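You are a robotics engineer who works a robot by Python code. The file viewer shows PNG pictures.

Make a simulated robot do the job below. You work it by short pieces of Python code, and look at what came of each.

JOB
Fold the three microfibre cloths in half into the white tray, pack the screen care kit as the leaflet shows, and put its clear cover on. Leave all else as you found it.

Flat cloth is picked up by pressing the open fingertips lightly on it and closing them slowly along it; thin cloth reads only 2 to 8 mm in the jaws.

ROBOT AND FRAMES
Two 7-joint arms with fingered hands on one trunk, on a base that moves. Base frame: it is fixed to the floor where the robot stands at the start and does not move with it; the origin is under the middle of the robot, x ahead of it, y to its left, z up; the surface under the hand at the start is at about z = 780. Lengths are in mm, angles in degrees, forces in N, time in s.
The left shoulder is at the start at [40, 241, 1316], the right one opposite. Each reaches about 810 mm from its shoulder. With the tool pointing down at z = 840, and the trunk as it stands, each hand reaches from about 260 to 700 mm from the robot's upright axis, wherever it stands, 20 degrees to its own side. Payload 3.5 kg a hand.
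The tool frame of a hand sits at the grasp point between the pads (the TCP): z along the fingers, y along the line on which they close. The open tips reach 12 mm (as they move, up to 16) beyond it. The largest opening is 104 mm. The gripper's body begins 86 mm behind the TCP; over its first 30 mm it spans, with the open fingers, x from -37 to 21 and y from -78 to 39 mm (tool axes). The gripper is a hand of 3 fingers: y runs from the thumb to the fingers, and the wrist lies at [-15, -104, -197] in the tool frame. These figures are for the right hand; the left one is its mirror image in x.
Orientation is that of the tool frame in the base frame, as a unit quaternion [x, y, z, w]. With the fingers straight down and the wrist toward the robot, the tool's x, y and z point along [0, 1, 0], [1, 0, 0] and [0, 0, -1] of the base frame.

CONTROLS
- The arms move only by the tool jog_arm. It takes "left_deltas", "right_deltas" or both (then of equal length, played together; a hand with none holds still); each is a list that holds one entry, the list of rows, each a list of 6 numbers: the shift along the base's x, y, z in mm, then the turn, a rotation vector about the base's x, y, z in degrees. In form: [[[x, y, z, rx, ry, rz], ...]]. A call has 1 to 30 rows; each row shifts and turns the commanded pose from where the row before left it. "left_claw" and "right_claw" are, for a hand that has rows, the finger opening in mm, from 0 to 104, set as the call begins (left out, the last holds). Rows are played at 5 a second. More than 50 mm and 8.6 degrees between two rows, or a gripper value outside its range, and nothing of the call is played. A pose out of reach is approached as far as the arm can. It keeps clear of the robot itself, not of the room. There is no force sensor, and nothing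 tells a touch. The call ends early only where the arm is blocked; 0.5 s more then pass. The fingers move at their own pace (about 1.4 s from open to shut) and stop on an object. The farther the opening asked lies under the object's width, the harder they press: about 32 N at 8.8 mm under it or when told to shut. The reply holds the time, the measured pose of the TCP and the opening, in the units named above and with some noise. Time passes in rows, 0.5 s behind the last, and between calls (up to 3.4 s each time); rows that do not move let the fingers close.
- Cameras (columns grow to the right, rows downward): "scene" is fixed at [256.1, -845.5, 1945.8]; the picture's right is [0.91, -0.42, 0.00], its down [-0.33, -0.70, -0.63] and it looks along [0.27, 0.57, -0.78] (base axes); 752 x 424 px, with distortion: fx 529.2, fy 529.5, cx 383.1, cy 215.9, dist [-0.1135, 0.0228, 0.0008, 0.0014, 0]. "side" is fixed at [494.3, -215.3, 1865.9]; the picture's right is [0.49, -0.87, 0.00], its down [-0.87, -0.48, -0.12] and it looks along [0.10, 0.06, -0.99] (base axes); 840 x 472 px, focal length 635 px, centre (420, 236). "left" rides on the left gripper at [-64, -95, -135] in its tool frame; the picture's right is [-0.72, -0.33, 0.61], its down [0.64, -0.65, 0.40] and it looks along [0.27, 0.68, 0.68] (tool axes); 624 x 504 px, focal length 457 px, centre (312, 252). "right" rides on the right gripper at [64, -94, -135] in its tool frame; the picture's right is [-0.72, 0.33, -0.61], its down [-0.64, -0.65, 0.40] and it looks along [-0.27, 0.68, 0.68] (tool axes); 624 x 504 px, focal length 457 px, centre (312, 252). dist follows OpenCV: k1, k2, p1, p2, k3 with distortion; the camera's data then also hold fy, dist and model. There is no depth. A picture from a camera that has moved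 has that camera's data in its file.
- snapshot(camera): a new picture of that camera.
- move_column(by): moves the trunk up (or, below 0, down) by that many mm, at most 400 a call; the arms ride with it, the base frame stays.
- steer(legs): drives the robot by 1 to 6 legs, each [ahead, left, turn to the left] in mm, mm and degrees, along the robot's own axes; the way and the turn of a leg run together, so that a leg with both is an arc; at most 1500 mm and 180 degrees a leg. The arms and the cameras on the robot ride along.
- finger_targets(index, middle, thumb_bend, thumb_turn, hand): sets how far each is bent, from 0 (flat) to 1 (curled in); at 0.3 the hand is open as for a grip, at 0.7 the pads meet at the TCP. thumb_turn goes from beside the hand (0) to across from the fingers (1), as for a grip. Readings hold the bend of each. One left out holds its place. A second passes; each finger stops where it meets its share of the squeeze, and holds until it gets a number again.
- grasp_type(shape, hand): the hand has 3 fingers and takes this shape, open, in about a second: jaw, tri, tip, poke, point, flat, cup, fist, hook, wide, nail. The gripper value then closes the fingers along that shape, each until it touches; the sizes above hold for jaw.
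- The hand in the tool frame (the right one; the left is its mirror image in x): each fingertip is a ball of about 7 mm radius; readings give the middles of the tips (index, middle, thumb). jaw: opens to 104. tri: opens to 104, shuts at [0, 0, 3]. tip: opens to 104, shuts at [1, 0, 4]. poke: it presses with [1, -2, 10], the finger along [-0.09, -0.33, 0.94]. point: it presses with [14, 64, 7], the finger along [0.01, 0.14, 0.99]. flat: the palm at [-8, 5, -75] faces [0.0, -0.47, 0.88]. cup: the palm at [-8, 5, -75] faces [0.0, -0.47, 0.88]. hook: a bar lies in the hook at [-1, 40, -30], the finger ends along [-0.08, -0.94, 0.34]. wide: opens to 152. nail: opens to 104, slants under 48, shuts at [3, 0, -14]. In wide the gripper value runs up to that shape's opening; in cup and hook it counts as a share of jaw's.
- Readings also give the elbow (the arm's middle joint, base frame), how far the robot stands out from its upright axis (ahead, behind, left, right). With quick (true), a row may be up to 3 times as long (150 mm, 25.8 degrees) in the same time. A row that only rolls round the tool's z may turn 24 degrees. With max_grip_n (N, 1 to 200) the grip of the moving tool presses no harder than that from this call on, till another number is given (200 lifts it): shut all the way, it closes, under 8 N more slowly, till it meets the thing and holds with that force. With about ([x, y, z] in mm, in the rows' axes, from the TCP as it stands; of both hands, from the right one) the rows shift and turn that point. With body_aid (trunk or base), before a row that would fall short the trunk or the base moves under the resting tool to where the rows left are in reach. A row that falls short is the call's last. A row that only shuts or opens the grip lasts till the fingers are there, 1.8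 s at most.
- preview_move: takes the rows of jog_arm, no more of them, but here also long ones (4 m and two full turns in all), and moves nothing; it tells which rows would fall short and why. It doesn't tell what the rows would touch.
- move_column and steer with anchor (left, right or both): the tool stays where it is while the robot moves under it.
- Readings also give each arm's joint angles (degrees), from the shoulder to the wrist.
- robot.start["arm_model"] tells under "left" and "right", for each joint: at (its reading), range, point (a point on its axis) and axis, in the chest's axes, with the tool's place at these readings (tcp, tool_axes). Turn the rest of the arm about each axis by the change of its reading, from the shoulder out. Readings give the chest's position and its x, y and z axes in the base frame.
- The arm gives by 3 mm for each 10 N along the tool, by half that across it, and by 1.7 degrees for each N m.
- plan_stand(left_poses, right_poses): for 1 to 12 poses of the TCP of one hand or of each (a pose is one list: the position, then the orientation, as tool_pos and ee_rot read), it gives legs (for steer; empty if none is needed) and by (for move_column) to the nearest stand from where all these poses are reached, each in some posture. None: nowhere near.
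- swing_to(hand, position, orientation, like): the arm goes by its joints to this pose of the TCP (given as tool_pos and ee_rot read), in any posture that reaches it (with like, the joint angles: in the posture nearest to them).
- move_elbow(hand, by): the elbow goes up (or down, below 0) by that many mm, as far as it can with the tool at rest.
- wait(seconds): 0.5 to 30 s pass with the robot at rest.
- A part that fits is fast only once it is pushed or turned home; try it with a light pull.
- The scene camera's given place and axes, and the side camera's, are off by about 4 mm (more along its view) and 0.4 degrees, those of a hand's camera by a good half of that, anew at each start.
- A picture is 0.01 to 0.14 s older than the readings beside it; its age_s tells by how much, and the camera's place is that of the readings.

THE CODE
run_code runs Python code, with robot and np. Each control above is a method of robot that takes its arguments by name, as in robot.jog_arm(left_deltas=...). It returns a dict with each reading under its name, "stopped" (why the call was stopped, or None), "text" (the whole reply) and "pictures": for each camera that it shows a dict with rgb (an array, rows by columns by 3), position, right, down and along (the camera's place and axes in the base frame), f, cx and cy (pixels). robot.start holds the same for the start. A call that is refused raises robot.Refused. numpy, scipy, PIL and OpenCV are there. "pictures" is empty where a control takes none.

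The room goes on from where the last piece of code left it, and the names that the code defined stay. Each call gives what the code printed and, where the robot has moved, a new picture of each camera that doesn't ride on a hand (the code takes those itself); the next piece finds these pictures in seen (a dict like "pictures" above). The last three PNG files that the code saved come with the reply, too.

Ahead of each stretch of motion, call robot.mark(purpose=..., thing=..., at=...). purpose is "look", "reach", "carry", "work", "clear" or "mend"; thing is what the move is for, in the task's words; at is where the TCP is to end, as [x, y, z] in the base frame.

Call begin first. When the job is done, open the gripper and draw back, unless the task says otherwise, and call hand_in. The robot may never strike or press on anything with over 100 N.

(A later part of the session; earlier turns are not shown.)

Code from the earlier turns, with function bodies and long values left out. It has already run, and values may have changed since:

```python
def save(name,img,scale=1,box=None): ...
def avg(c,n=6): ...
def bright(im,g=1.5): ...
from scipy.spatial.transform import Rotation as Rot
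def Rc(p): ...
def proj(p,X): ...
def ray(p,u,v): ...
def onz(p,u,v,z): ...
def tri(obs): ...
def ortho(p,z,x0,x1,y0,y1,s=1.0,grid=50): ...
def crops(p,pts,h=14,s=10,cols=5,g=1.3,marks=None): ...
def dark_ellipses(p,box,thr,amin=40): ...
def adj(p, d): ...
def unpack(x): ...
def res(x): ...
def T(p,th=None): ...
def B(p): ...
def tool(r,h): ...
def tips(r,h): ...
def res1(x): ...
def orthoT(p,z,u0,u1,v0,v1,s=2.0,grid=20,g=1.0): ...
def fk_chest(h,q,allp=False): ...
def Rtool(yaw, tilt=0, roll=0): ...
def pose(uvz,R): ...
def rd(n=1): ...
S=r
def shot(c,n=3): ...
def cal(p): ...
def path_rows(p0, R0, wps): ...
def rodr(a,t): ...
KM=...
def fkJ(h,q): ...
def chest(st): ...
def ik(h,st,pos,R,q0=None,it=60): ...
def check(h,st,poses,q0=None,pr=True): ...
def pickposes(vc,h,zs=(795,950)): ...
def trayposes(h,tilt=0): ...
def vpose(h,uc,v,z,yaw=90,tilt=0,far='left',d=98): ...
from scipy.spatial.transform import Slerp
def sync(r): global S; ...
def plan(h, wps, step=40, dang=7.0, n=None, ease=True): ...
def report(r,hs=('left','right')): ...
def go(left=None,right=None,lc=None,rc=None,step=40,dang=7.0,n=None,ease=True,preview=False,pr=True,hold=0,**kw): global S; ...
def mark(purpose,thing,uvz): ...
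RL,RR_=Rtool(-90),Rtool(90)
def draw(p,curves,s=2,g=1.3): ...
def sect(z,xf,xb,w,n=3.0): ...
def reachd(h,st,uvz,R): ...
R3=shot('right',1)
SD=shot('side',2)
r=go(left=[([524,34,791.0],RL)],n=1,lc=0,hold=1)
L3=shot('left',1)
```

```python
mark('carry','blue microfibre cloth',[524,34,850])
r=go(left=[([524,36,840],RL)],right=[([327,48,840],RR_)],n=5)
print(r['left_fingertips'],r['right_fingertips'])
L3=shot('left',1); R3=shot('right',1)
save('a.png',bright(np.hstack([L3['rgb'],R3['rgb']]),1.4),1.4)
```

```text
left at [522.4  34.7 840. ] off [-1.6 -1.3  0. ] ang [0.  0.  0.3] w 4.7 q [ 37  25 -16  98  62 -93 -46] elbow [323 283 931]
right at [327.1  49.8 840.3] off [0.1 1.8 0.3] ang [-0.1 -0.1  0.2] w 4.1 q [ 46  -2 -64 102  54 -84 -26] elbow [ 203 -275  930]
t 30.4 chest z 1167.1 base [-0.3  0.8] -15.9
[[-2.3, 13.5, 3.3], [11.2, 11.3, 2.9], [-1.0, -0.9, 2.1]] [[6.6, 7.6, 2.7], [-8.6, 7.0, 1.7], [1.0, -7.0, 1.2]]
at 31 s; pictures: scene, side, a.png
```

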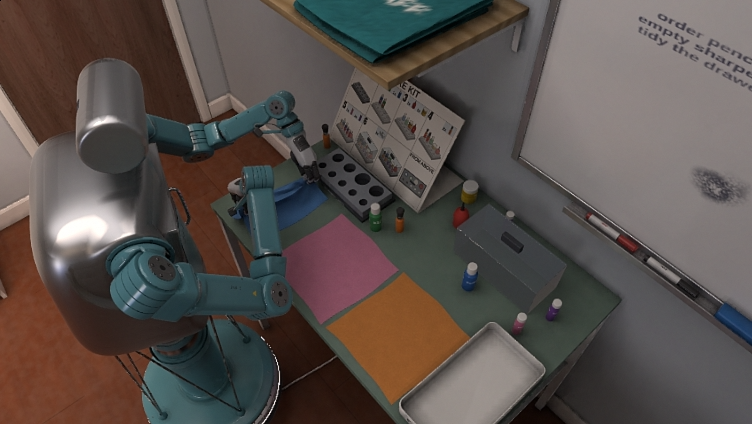

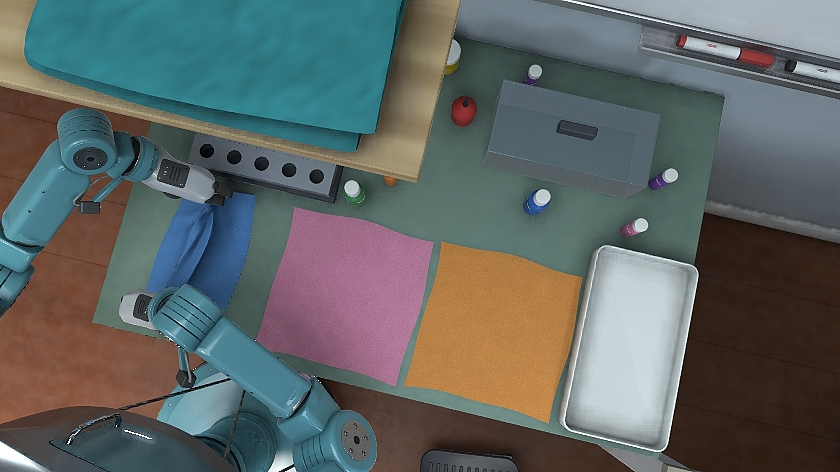

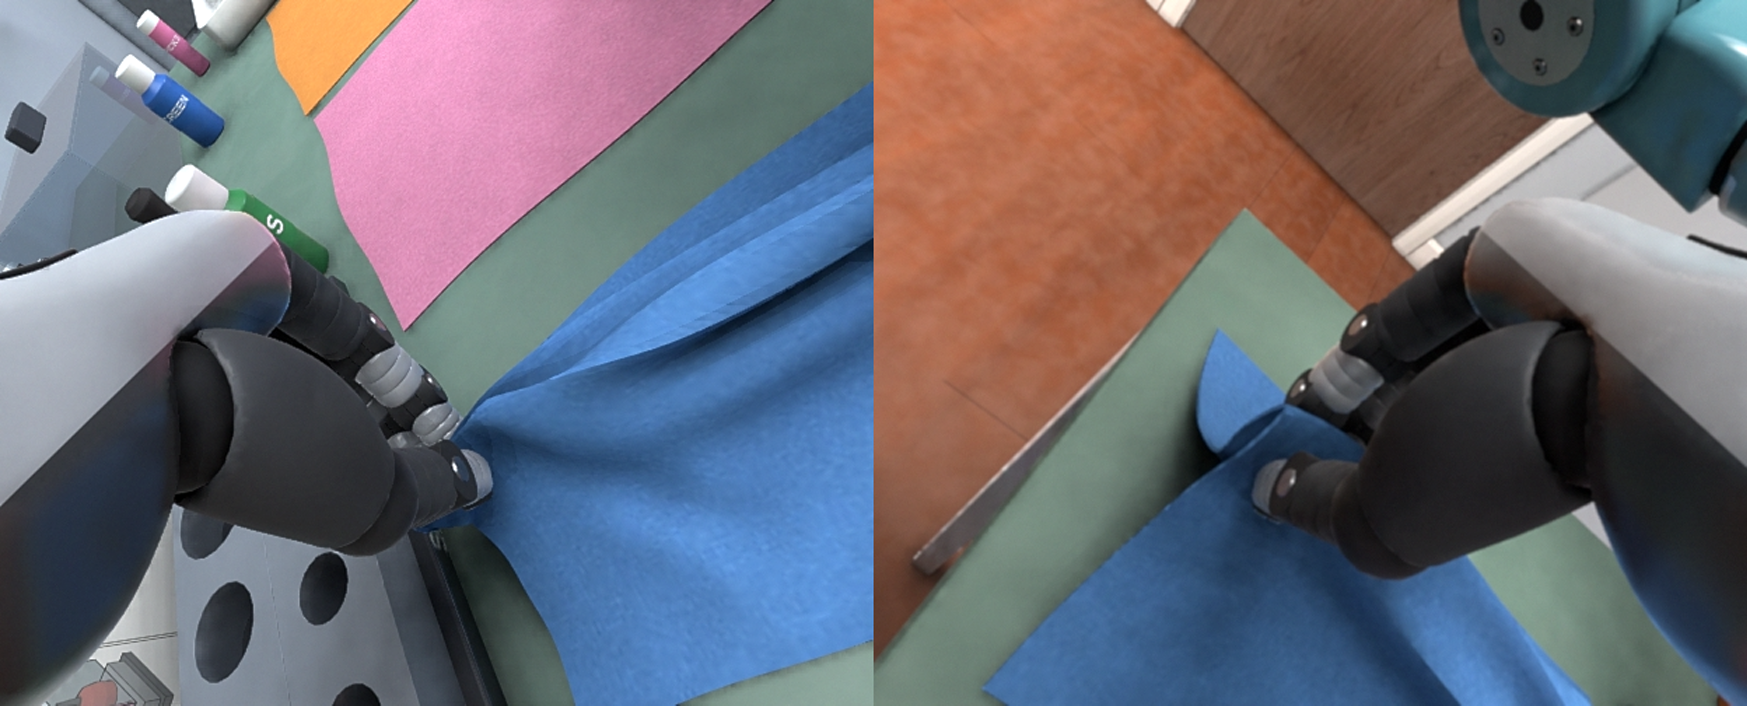

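```python
mark('carry','blue microfibre cloth',[524,20,985])
r=go(left=[([524,34,900],RL),([524,14,985],RL)],right=[([327,44,900],RR_),([327,24,985],RR_)],step=30)
L3=shot('left',1); R3=shot('right',1)
save('a.png',bright(np.hstack([L3['rgb'],R3['rgb']]),1.4),1.4)
SC=shot('scene',2); save('b.png',bright(SC['rgb'],1.7)[100:270,190:370],6)
for st in [(52,-174,-47,-200),(52,-174,-47,-230),(52,-174,-49,-230)]:
    print(st,[[int(reachd(h,st,*vpose(h,447,v,z,90,tl))) for v,z,tl in[(-752,880,20),(-752,880,30),(-657,800,15),(-657,800,25)]] for h in('left','right')])
```

```text
left at [524.8  12.6 985.8] off [ 0.8 -1.4  0.8] ang [-0.1  0.1  0.3] w 4.7 q [  59   29  -25  102   76 -100  -26] elbow [ 391  284 1010]
right at [326.7  24.8 984.6] off [-0.3  0.8 -0.4] ang [-0.1  0.   0.2] w 4.1 q [ 68  -1 -58 111  73 -91  -9] elbow [ 270 -296 1023]
t 33.0 chest z 1167.4 base [-0.3  0.8] -15.9
(52, -174, -47, -200) [[580, 568, 526, 517], [580, 555, 541, 518]]
(52, -174, -47, -230) [[569, 555, 511, 500], [573, 548, 529, 507]]
(52, -174, -49, -230) [[560, 546, 503, 492], [582, 557, 538, 516]]
at 35 s; pictures: scene, side, a.png, b.png
```

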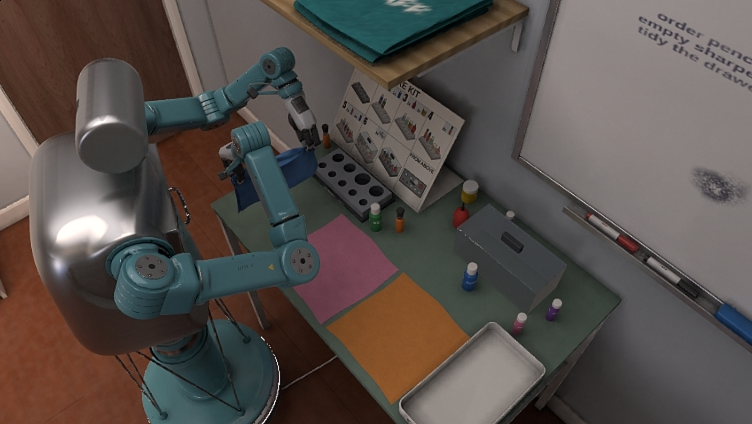

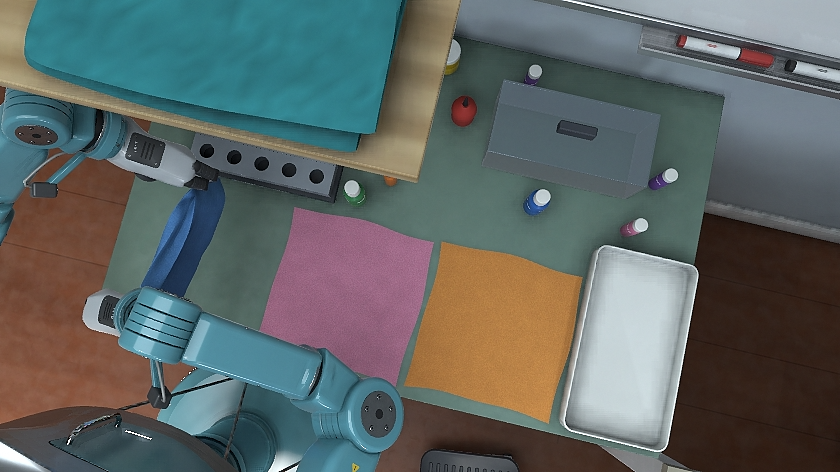

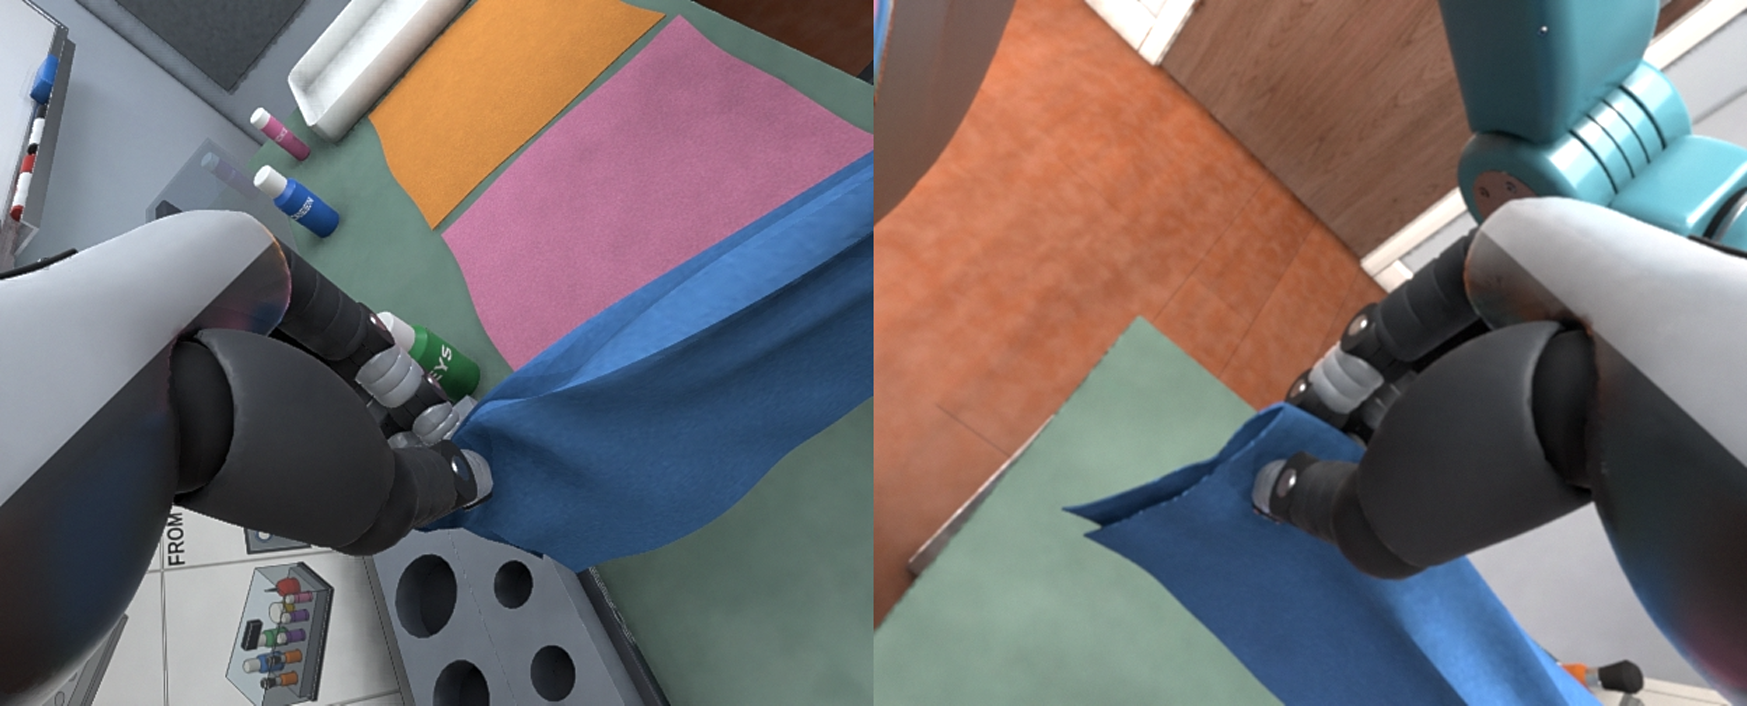

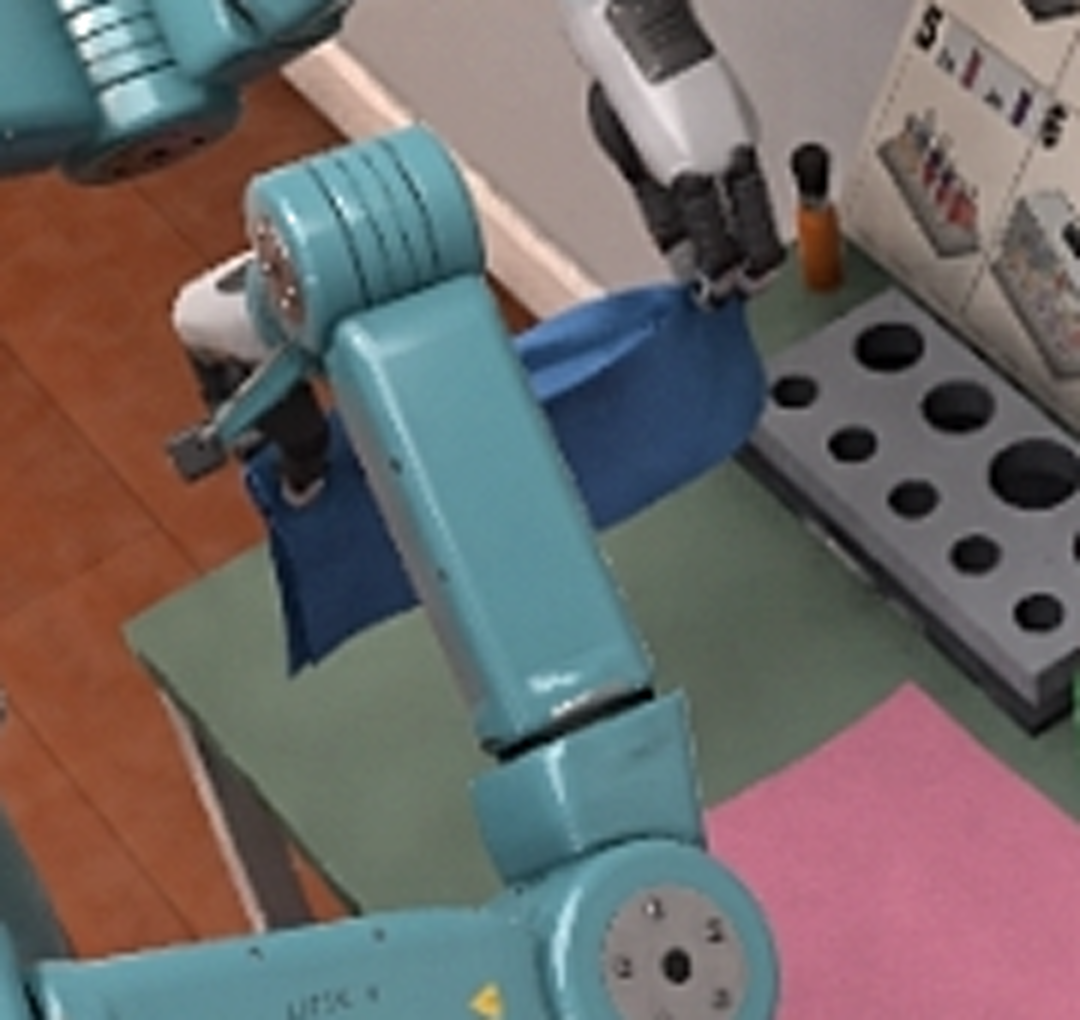

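```python
for o in [[(cal(R3),150.7,382),(cal(SC),242,210)],[(cal(R3),135,364),(cal(SC),238.2,212.7)],[(cal(L3),414,407),(cal(SC),317,168)]]:
    Xh,e=tri(o); print(T(Xh),e)
def base_now():
    x,y,h=S['robot x, y, heading']; return np.array([*T([x,y,0])[:2],h-16])
def leg_to(u,v,hd):
    u0,v0,h0=base_now(); th=np.radians(hd-h0); a=np.radians(h0)
    d=np.array([[np.cos(a),np.sin(a)],[-np.sin(a),np.cos(a)]])@np.array([u-u0,v-v0])
    M=np.eye(2) if abs(th)<1e-4 else np.array([[np.sin(th),-(1-np.cos(th))],[1-np.cos(th),np.sin(th)]])/th
    al=np.linalg.solve(M,d); return [round(float(al[0]),1),round(float(al[1]),1),round(float(hd-h0),1)]
leg=leg_to(50,-172,-47.5); print(leg)
mark('carry','blue microfibre cloth',[520,-440,985])
r=robot.steer(legs=[leg]); sync(r); report(r); print(r['text'][:300])
```

```text
[309.3  20.2 878.1] [array([3.2, 2.9]), array([-0.8,  0.4])]
[298.5  25.9 870.5] [array([3.2, 3.7]), array([-1. ,  0.3])]
[546.3   9.6 880.7] [array([-7.6,  2.7]), array([-1.3,  1. ])]
[135.3, -122.1, -31.6]
left at [ 502.7 -435.9  985.6] off [0. 0. 0.] ang [0. 0. 0.] w 4.6 q [  59   29  -25  102   75 -100  -26] elbow [ 530 -136 1012]
right at [ 341.6 -322.8  985.9] off [0. 0. 0.] ang [0. 0. 0.] w 3.5 q [ 68  -1 -58 111  73 -91  -9] elbow [ 124 -567 1023]
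t 36.9 chest z 1168.4 base [  48.  -171.9] -47.8
clock: 36.9
left_tool_pos: [603.4, -280.4, 985.6]
left_ee_rot: [0.991, -0.134, -0.002, 0.001]
left_width: 4.6
left_shape: jaw
left_bend: [0.65, 0.68, 0.71, 1.0]
left_fingertips: [[-2.3, 13.5, 3.3], [11.2, 9.8, 2.4], [-1.8, -0.9, 2.1]]
left_joint angles: [58.8, 29.4, -24.6, 102.1, 75.4, -99.6, -26.4]
at 37 s; pictures: scene, side
```

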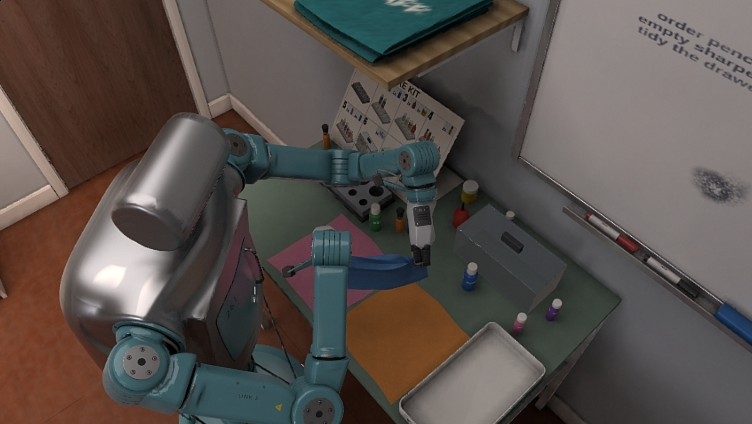

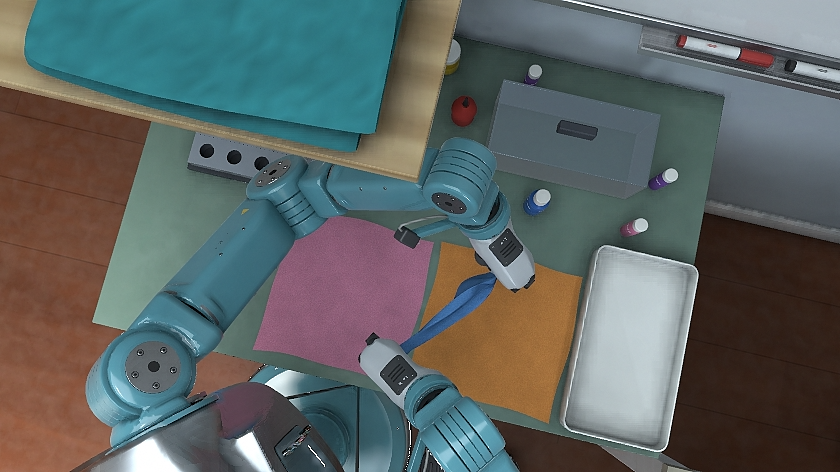

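```python
def pair(uc,v,z,tilt,d=98.5,dv=0):
    return ([uc+d,v+dv,z],Rtool(-90,tilt)),([uc-d,v-dv,z],Rtool(90,-tilt))
def gopair(wps,**kw):
    return go(left=[w[0] for w in wps],right=[w[1] for w in wps],**kw)
mark('carry','blue microfibre cloth',[545,-670,985])
gopair([pair(446,-670,985,28)],preview=True)
r=gopair([pair(446,-670,985,28)],step=35)
r=robot.move_column(by=-65); sync(r); report(r)
L3=shot('left',1); R3=shot('right',1)
save('a.png',bright(np.hstack([L3['rgb'],R3['rgb']]),1.2),1.4)
```

```text
11 rows every row is in reach
left fingertips at the last pose, as now bent (base frame): [[711.0, -507.0, 989.0], [722.0, -500.0, 987.0], [707.0, -494.0, 983.0]]
right fingertips at the last pose, as now bent (base frame): [[512.0, -545.0, 978.0], [526.0, -540.0, 979.0], [519.0, -553.0, 986.0]]
left at [ 545.5 -669.3  984.6] off [ 1.   0.7 -0.4] ang [-0.1 -0.3 -0.2] w 4.5 q [ 64  10 -33  71  51 -51 -16] elbow [ 483 -233 1014]
right at [ 347.  -669.7  985.4] off [-0.5  0.3  0.4] ang [-0.   0.3 -0.1] w 3.3 q [  93   14  -69   64   85 -105  -87] elbow [  92 -641 1145]
t 40.3 chest z 1168.9 base [  48.1 -172.2] -47.8
left at [ 545.7 -669.9  921.5] off [0. 0. 0.] ang [0. 0. 0.] w 4.5 q [ 65  11 -30  79  48 -56 -12] elbow [ 497 -240  932]
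right at [ 347.  -668.7  920.9] off [0. 0. 0.] ang [0. 0. 0.] w 3.3 q [  87   12  -53   74   73 -115  -83] elbow [ 104 -650 1033]
t 41.8 chest z 1102.5 base [  48.1 -172.2] -47.8
at 42 s; pictures: scene, side, a.png
```

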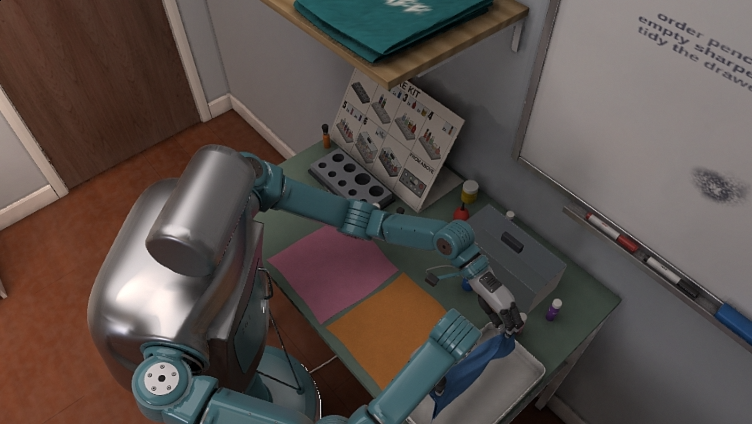

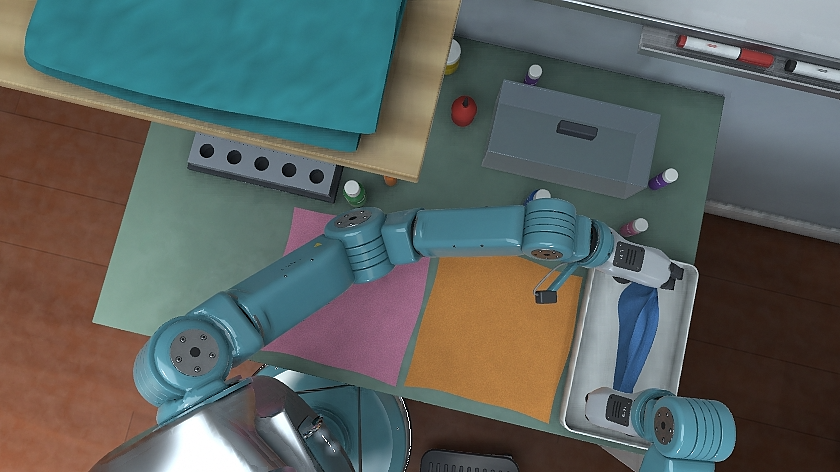

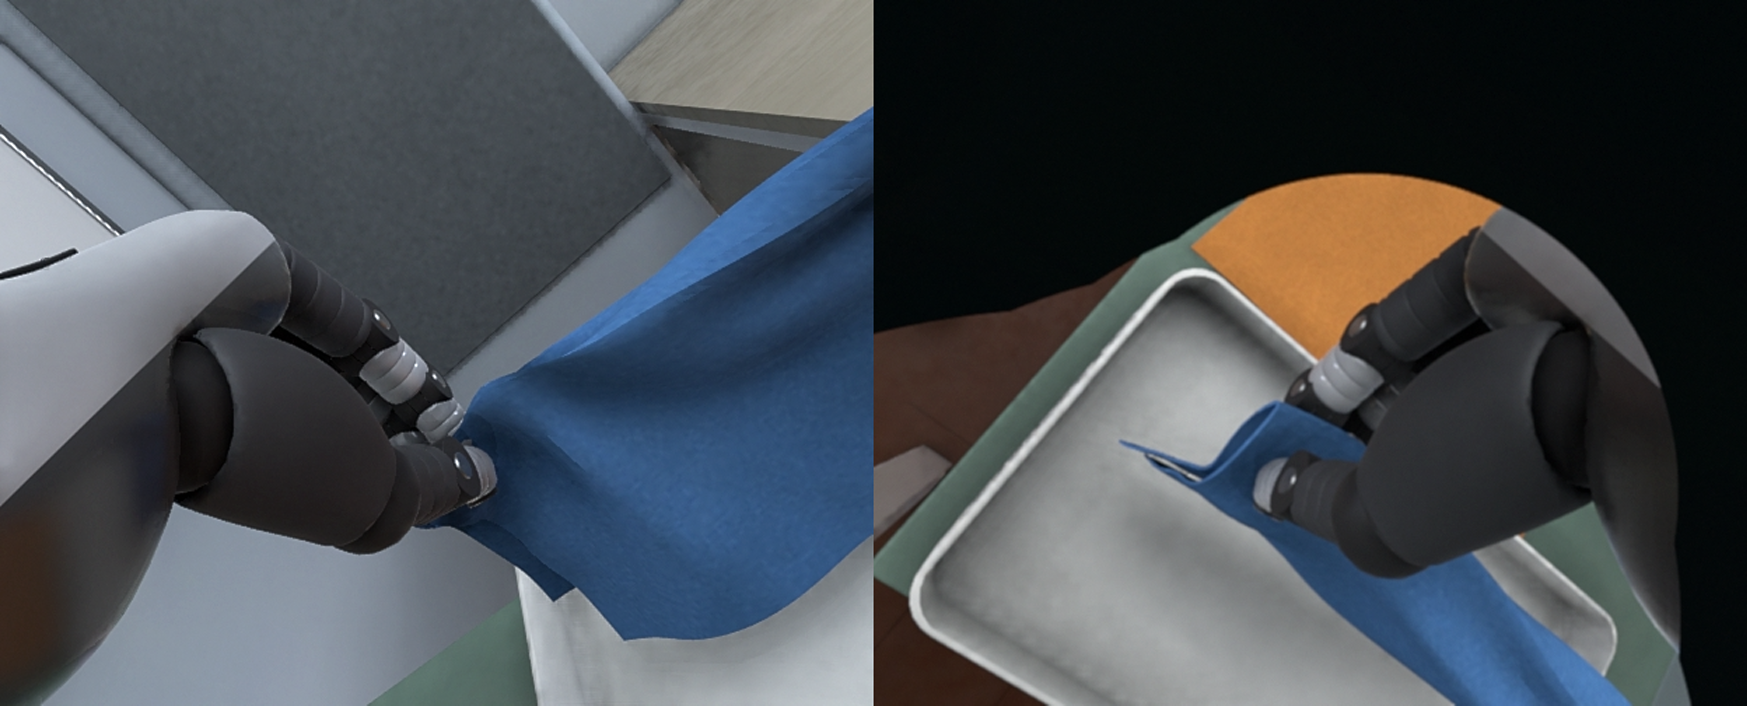

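```python
mark('work','blue microfibre cloth',[545,-662,805])
w1=[pair(446,-758,908,30)]
w2=[pair(446,-715,855,25),pair(446,-664,806,13)]
gopair(w1+w2,preview=True)
r=gopair(w1,step=30)
r=gopair(w2,step=18)
L3=shot('left',1); R3=shot('right',1); SD=shot('side',2)
save('a.png',bright(np.hstack([L3['rgb'],R3['rgb']]),1.2),1.4)
save('b.png',orthoT(cal(SD),786,270,630,-820,-580,2.5,grid=50,g=1.2))
```

```text
8 rows every row is in reach
left fingertips at the last pose, as now bent (base frame): [[707.0, -503.0, 804.0], [719.0, -495.0, 804.0], [703.0, -488.0, 802.0]]
right fingertips at the last pose, as now bent (base frame): [[510.0, -539.0, 799.0], [524.0, -534.0, 801.0], [518.0, -549.0, 805.0]]
left at [ 543.6 -757.   905.5] off [-0.9  1.  -2.5] ang [-0.4 -0.   0.1] w 4.5 q [ 77  -1 -35  46  56 -39 -26] elbow [ 468 -305  984]
right at [ 347.3 -758.6  905.4] off [-0.2 -0.6 -2.6] ang [ 0.1 -0.3  0. ] w 3.3 q [  98   16  -69   54   81 -103 -101] elbow [ 102 -665 1081]
t 44.3 chest z 1102.3 base [  48.1 -172.2] -47.8
left at [ 542.6 -663.5  804. ] off [-1.9  0.5 -2. ] ang [-0.1  0.1  0.1] w 4.5 q [ 65   9 -40  64  47 -54 -14] elbow [ 487 -250  930]
right at [ 348.4 -664.9  804.9] off [ 0.9 -0.9 -1.1] ang [-0.  -0.3 -0.2] w 3.3 q [ 83  15 -65  60  88 -98 -96] elbow [  91 -656 1010]
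t 47.0 chest z 1102.4 base [  48.1 -172.2] -47.8
at 48 s; pictures: scene, side, a.png, b.png
```

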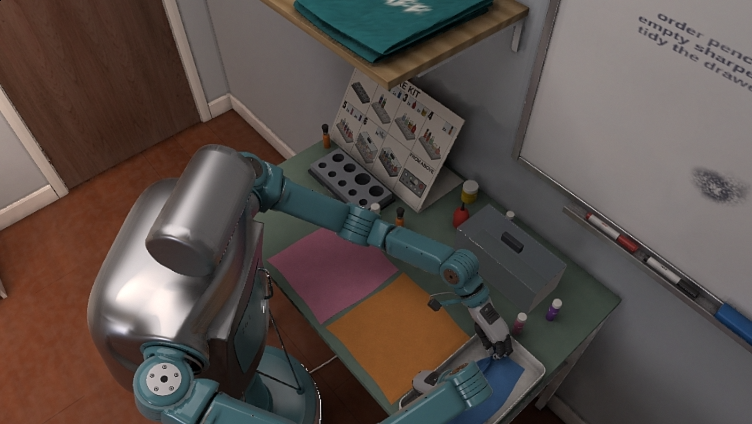

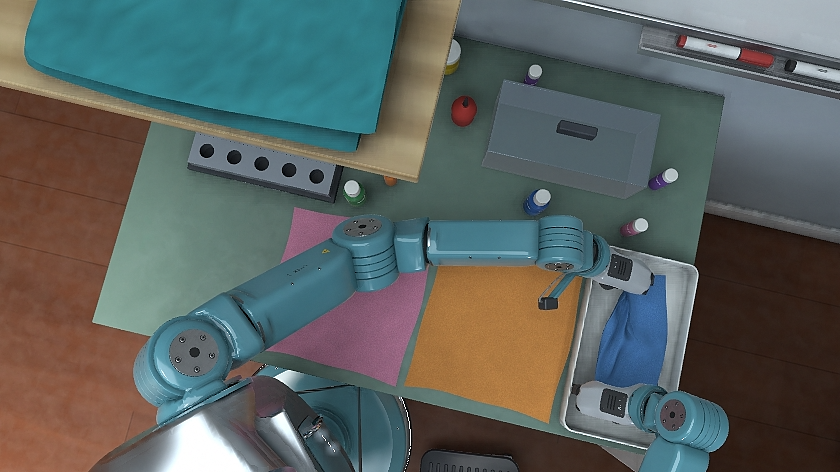

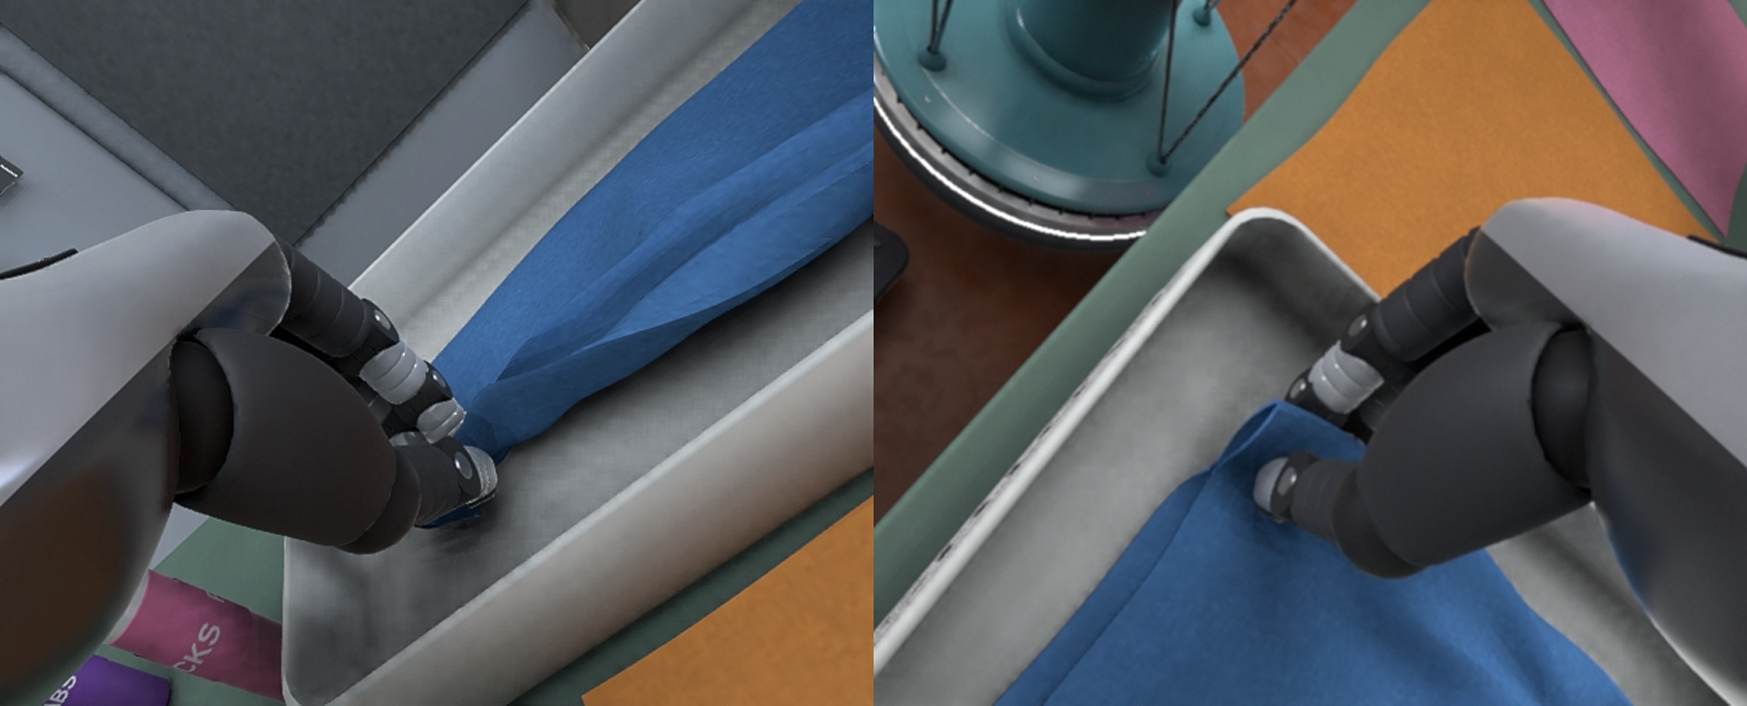

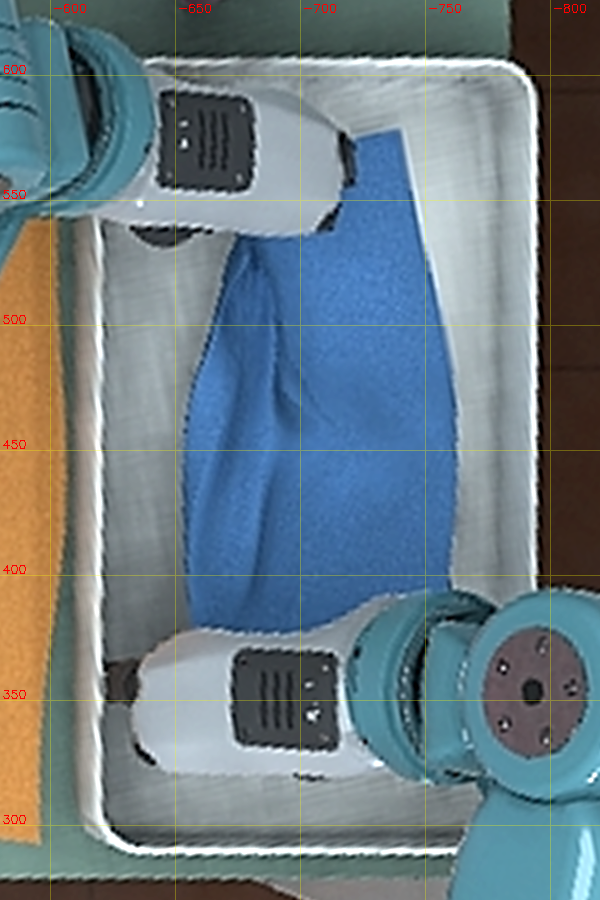

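```python
mark('clear','blue microfibre cloth',[545,-620,880])
r=gopair([pair(446,-662,807,13)],n=1,lc=26,rc=26,pr=False)
r=gopair([pair(446,-650,822,13),pair(446,-635,850,12),pair(446,-590,885,8)],step=16)
L3=shot('left',1); R3=shot('right',1); SD=shot('side',2)
save('a.png',bright(np.hstack([L3['rgb'],R3['rgb']]),1.2),1.4)
save('b.png',orthoT(cal(SD),786,270,630,-820,-580,2.5,grid=50,g=1.2))
```

```text
left at [ 544.8 -590.   883.2] off [ 0.3 -0.  -1.8] ang [-0.2  0.1  0.1] w 28.3 q [ 66  20 -37  87  50 -74  -3] elbow [ 524 -210  942]
right at [ 348.2 -588.4  881.8] off [ 0.7  1.6 -3.2] ang [-0.4 -0.1 -0.1] w 27.6 q [  85   16  -62   76   96 -103  -78] elbow [  90 -658 1018]
t 51.2 chest z 1102.8 base [  48.1 -172.3] -47.8
at 51 s; pictures: scene, side, a.png, b.png
```

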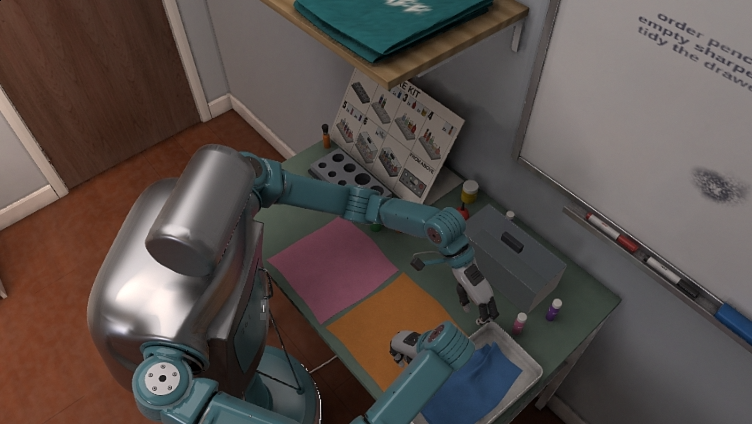

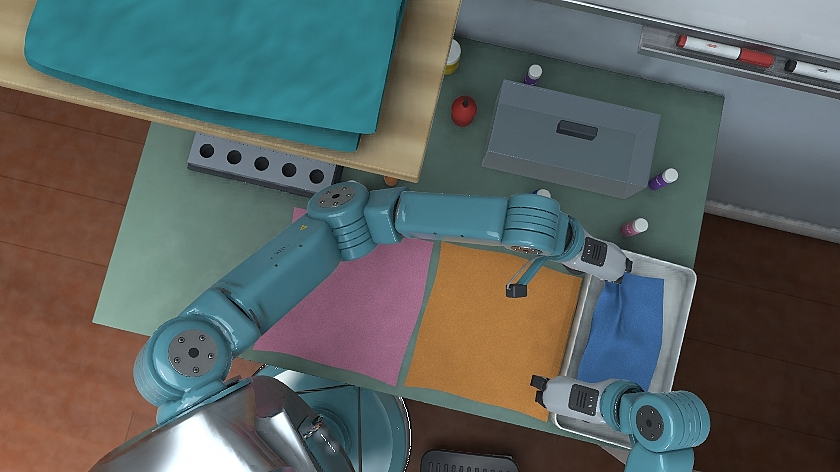

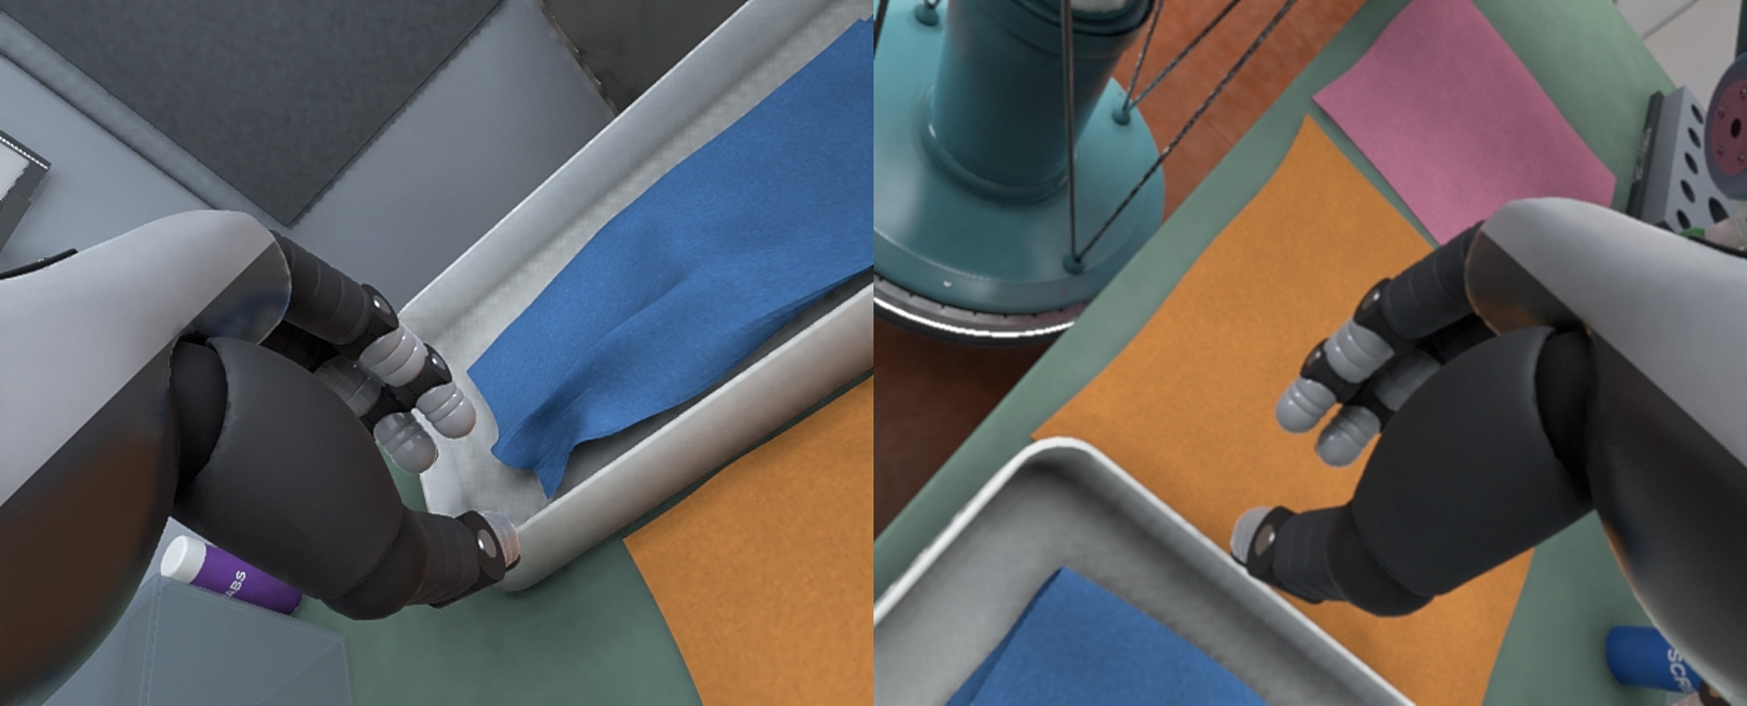

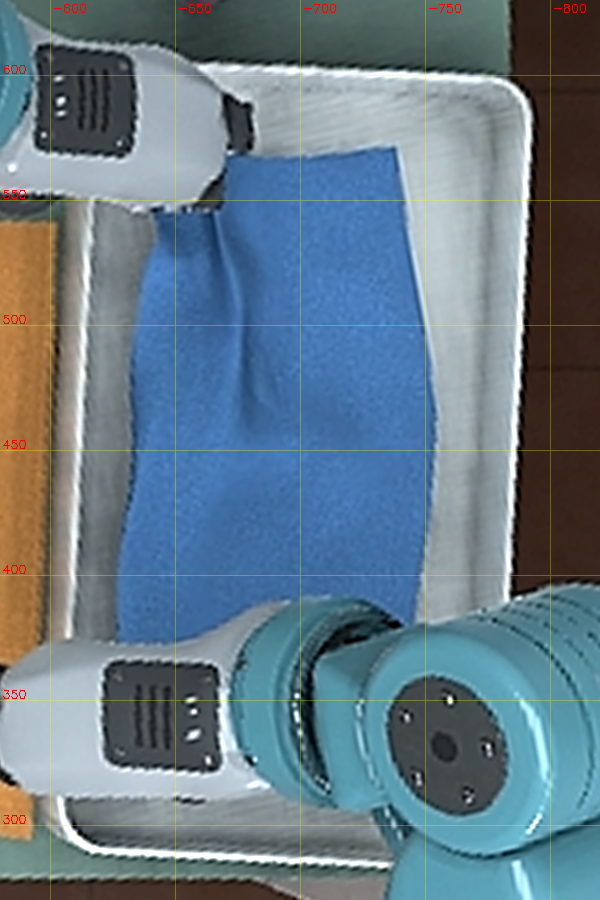

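```python
SC=shot('scene',3)
save('a.png',orthoT(cal(SD),781,260,630,-700,-320,2.5,grid=50,g=1.1))
save('b.png',bright(SC['rgb'],1.6)[300:424,400:560],7)
def simq(h,st,q,poses,n=12):
    # least-norm tracking, as a guess of the arm's own choice
    cp,cR=chest(st); q=np.array(q,float); lo,hi=KM[h]['rng'].T; out=[]
    for uvz,R in poses:
        p0,R0,_,_=fkJ(h,q); pt=cR.T@(B(uvz)-cp); Rt=cR.T@R.as_matrix(); sl=Slerp([0,1],Rot.from_matrix([R0,Rt]))
        for k in range(1,n+1):
            for it in range(3):
                p,Rr,J,Pp=fkJ(h,q); e=np.concatenate([p0+(pt-p0)*k/n-p,(sl(k/n)*Rot.from_matrix(Rr).inv()).as_rotvec()*200])
                q=np.clip(q+np.degrees(J.T@np.linalg.solve(J@J.T+np.eye(6)*25,e)),lo,hi)
        out.append((q.copy(),T(cR@Pp[3]+cp),T(cR@Pp[5]+cp),np.linalg.norm(e)))
    return out
def stand(): return (*base_now(),S['chest position'][2]-1318.3)
print(simq('left',(0,0,-16,-150),[34,24,-18,93,60,-86,-51],[([524,14,985],RL)]),'true 59 29 -25 102 76 -100 -26')
print(simq('right',(0,0,-16,-150),[43,-1,-66,97,51,-78,-31],[([327,24,985],RR_)]),'true 68 -1 -58 111 73 -91 -9')
print(simq('left',stand(),S['left_joint angles'],[([525,-478,790],RL)]))
print(simq('right',stand(),S['right_joint angles'],[([328,-478,790],RR_)]))
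```

```text
[(array([  55.5,   21.9,  -16.2,  102. ,   68.4, -107.8,  -29.5]), array([383.8, 249.5, 989.9]), array([ 539.1,  118.4, 1182.3]), np.float64(0.00045197579589230824))] true 59 29 -25 102 76 -100 -26
[(array([  59.7,   -6.6,  -51. ,  110.9,   65.9, -101.4,  -13.1]), array([ 254.1, -263.7,  989.9]), array([ 342.1,  -80.5, 1182.2]), np.float64(0.0004416013500901935))] true 68 -1 -58 111 73 -91 -9
[(array([ 48.3,  32.7, -36.6, 103.8,  49.7, -74.9,  -0.6]), array([ 515.5, -108.5,  900.8]), array([ 540.1, -373.6,  987.3]), np.float64(0.00016268947188405046))]
[(array([ 69.6,  14.2, -65.8,  86.2,  92.9, -90.5, -72.1]), array([  69.4, -626.4,  949.1]), array([ 343.1, -582.5,  987.2]), np.float64(0.00029523334202977413))]
at 51 s; pictures: a.png, b.png
```

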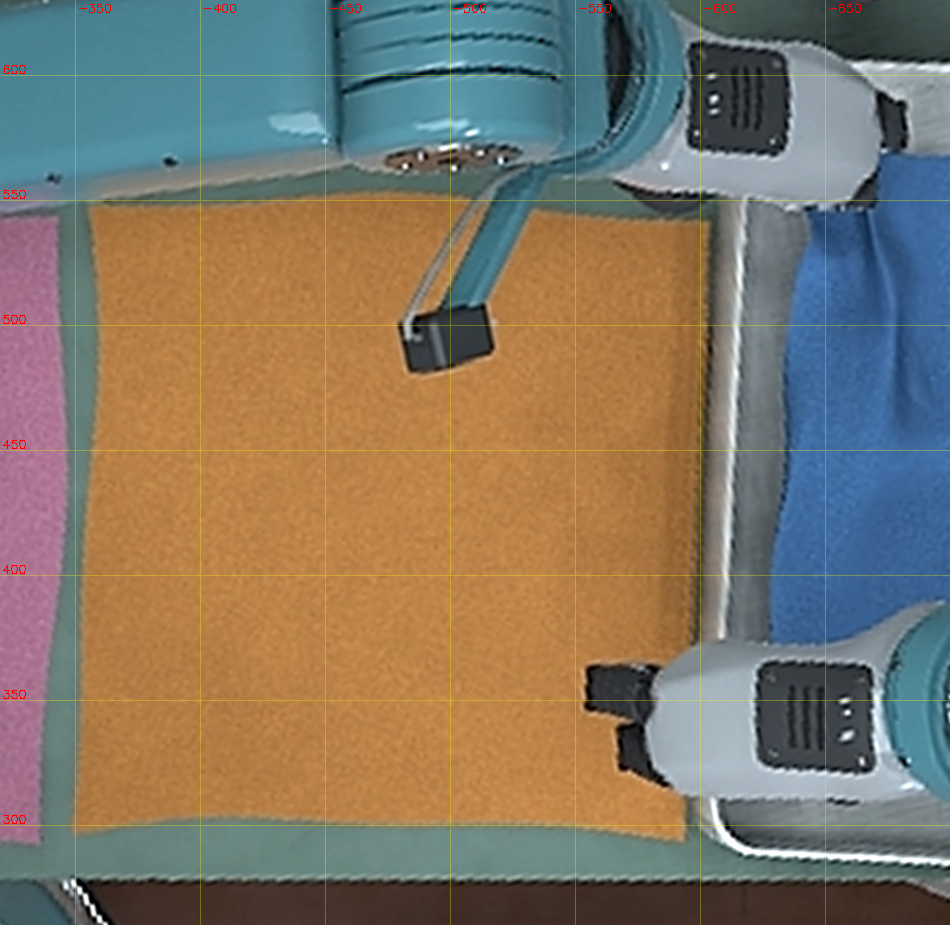

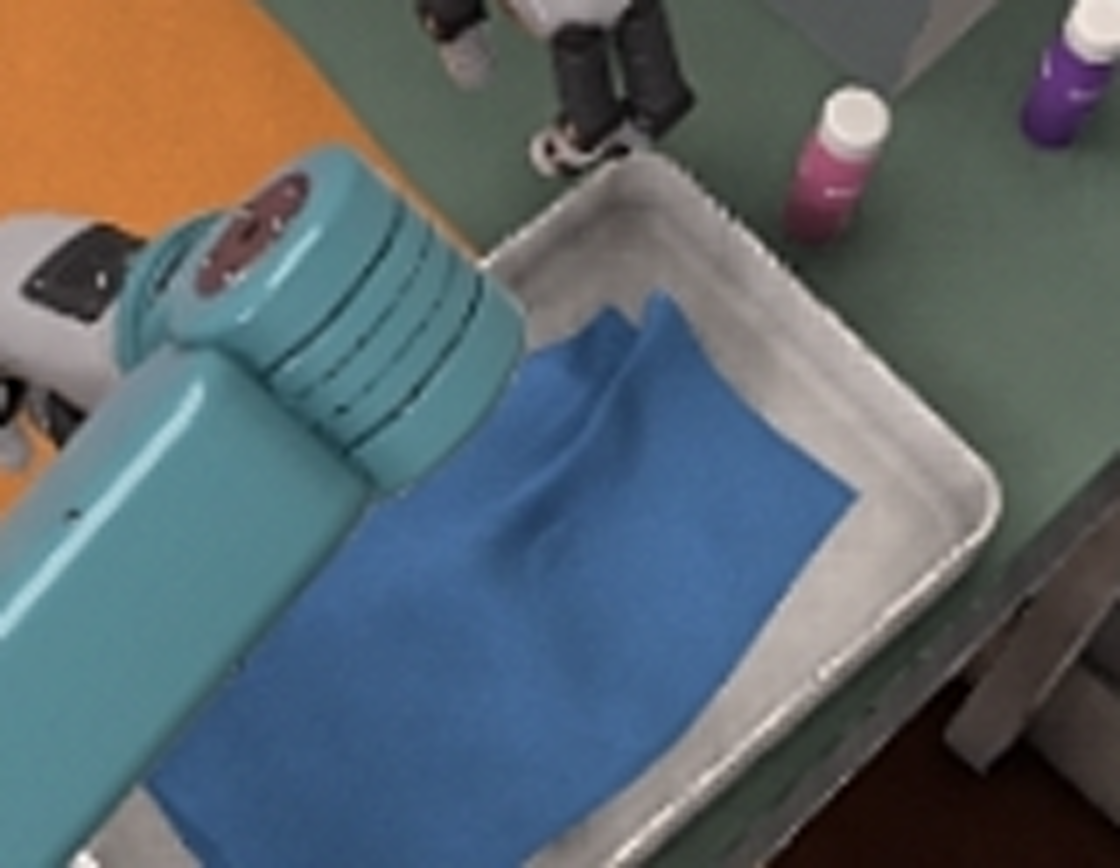

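```python
mark('reach','orange microfibre cloth',[524,-480,790])
r=go(left=[([526,-490,815],RL),([524,-480.5,790],RL)],right=[([330,-484,815],RR_),([328,-474,790],RR_)],lc=66,rc=66,step=25,max_grip_n=200)
print(T(tips(r,'left')),T(tips(r,'right')))
L3=shot('left',1); R3=shot('right',1); SD=shot('side',2)
save('a.png',bright(np.hstack([L3['rgb'],R3['rgb']]),1.2),1.4)
save('b.png',orthoT(cal(SD),786,270,630,-820,-320,2.5,grid=50,g=1.2))
```

```text
left at [ 524.4 -480.8  792.1] off [ 0.4 -0.3  2.1] ang [-0.7 -0.1  0.2] w 64.2 q [ 48  33 -36 106  48 -75   1] elbow [ 519 -110  898]
right at [ 328.6 -475.3  791.5] off [ 0.6 -1.3  1.5] ang [ 0.2 -0.7 -0.4] w 63.7 q [ 70  16 -66  90  93 -89 -70] elbow [  73 -631  943]
t 53.3 chest z 1103.4 base [  48.1 -172.3] -47.8
[[ 518.2 -520.7  788.1]
 [ 535.7 -520.2  789.4]
 [ 525.8 -439.9  788.8]] [[ 322.9 -437.6  787.9]
 [ 339.9 -436.8  787.4]
 [ 328.6 -517.4  787.2]]
at 53 s; pictures: scene, side, a.png, b.png
```

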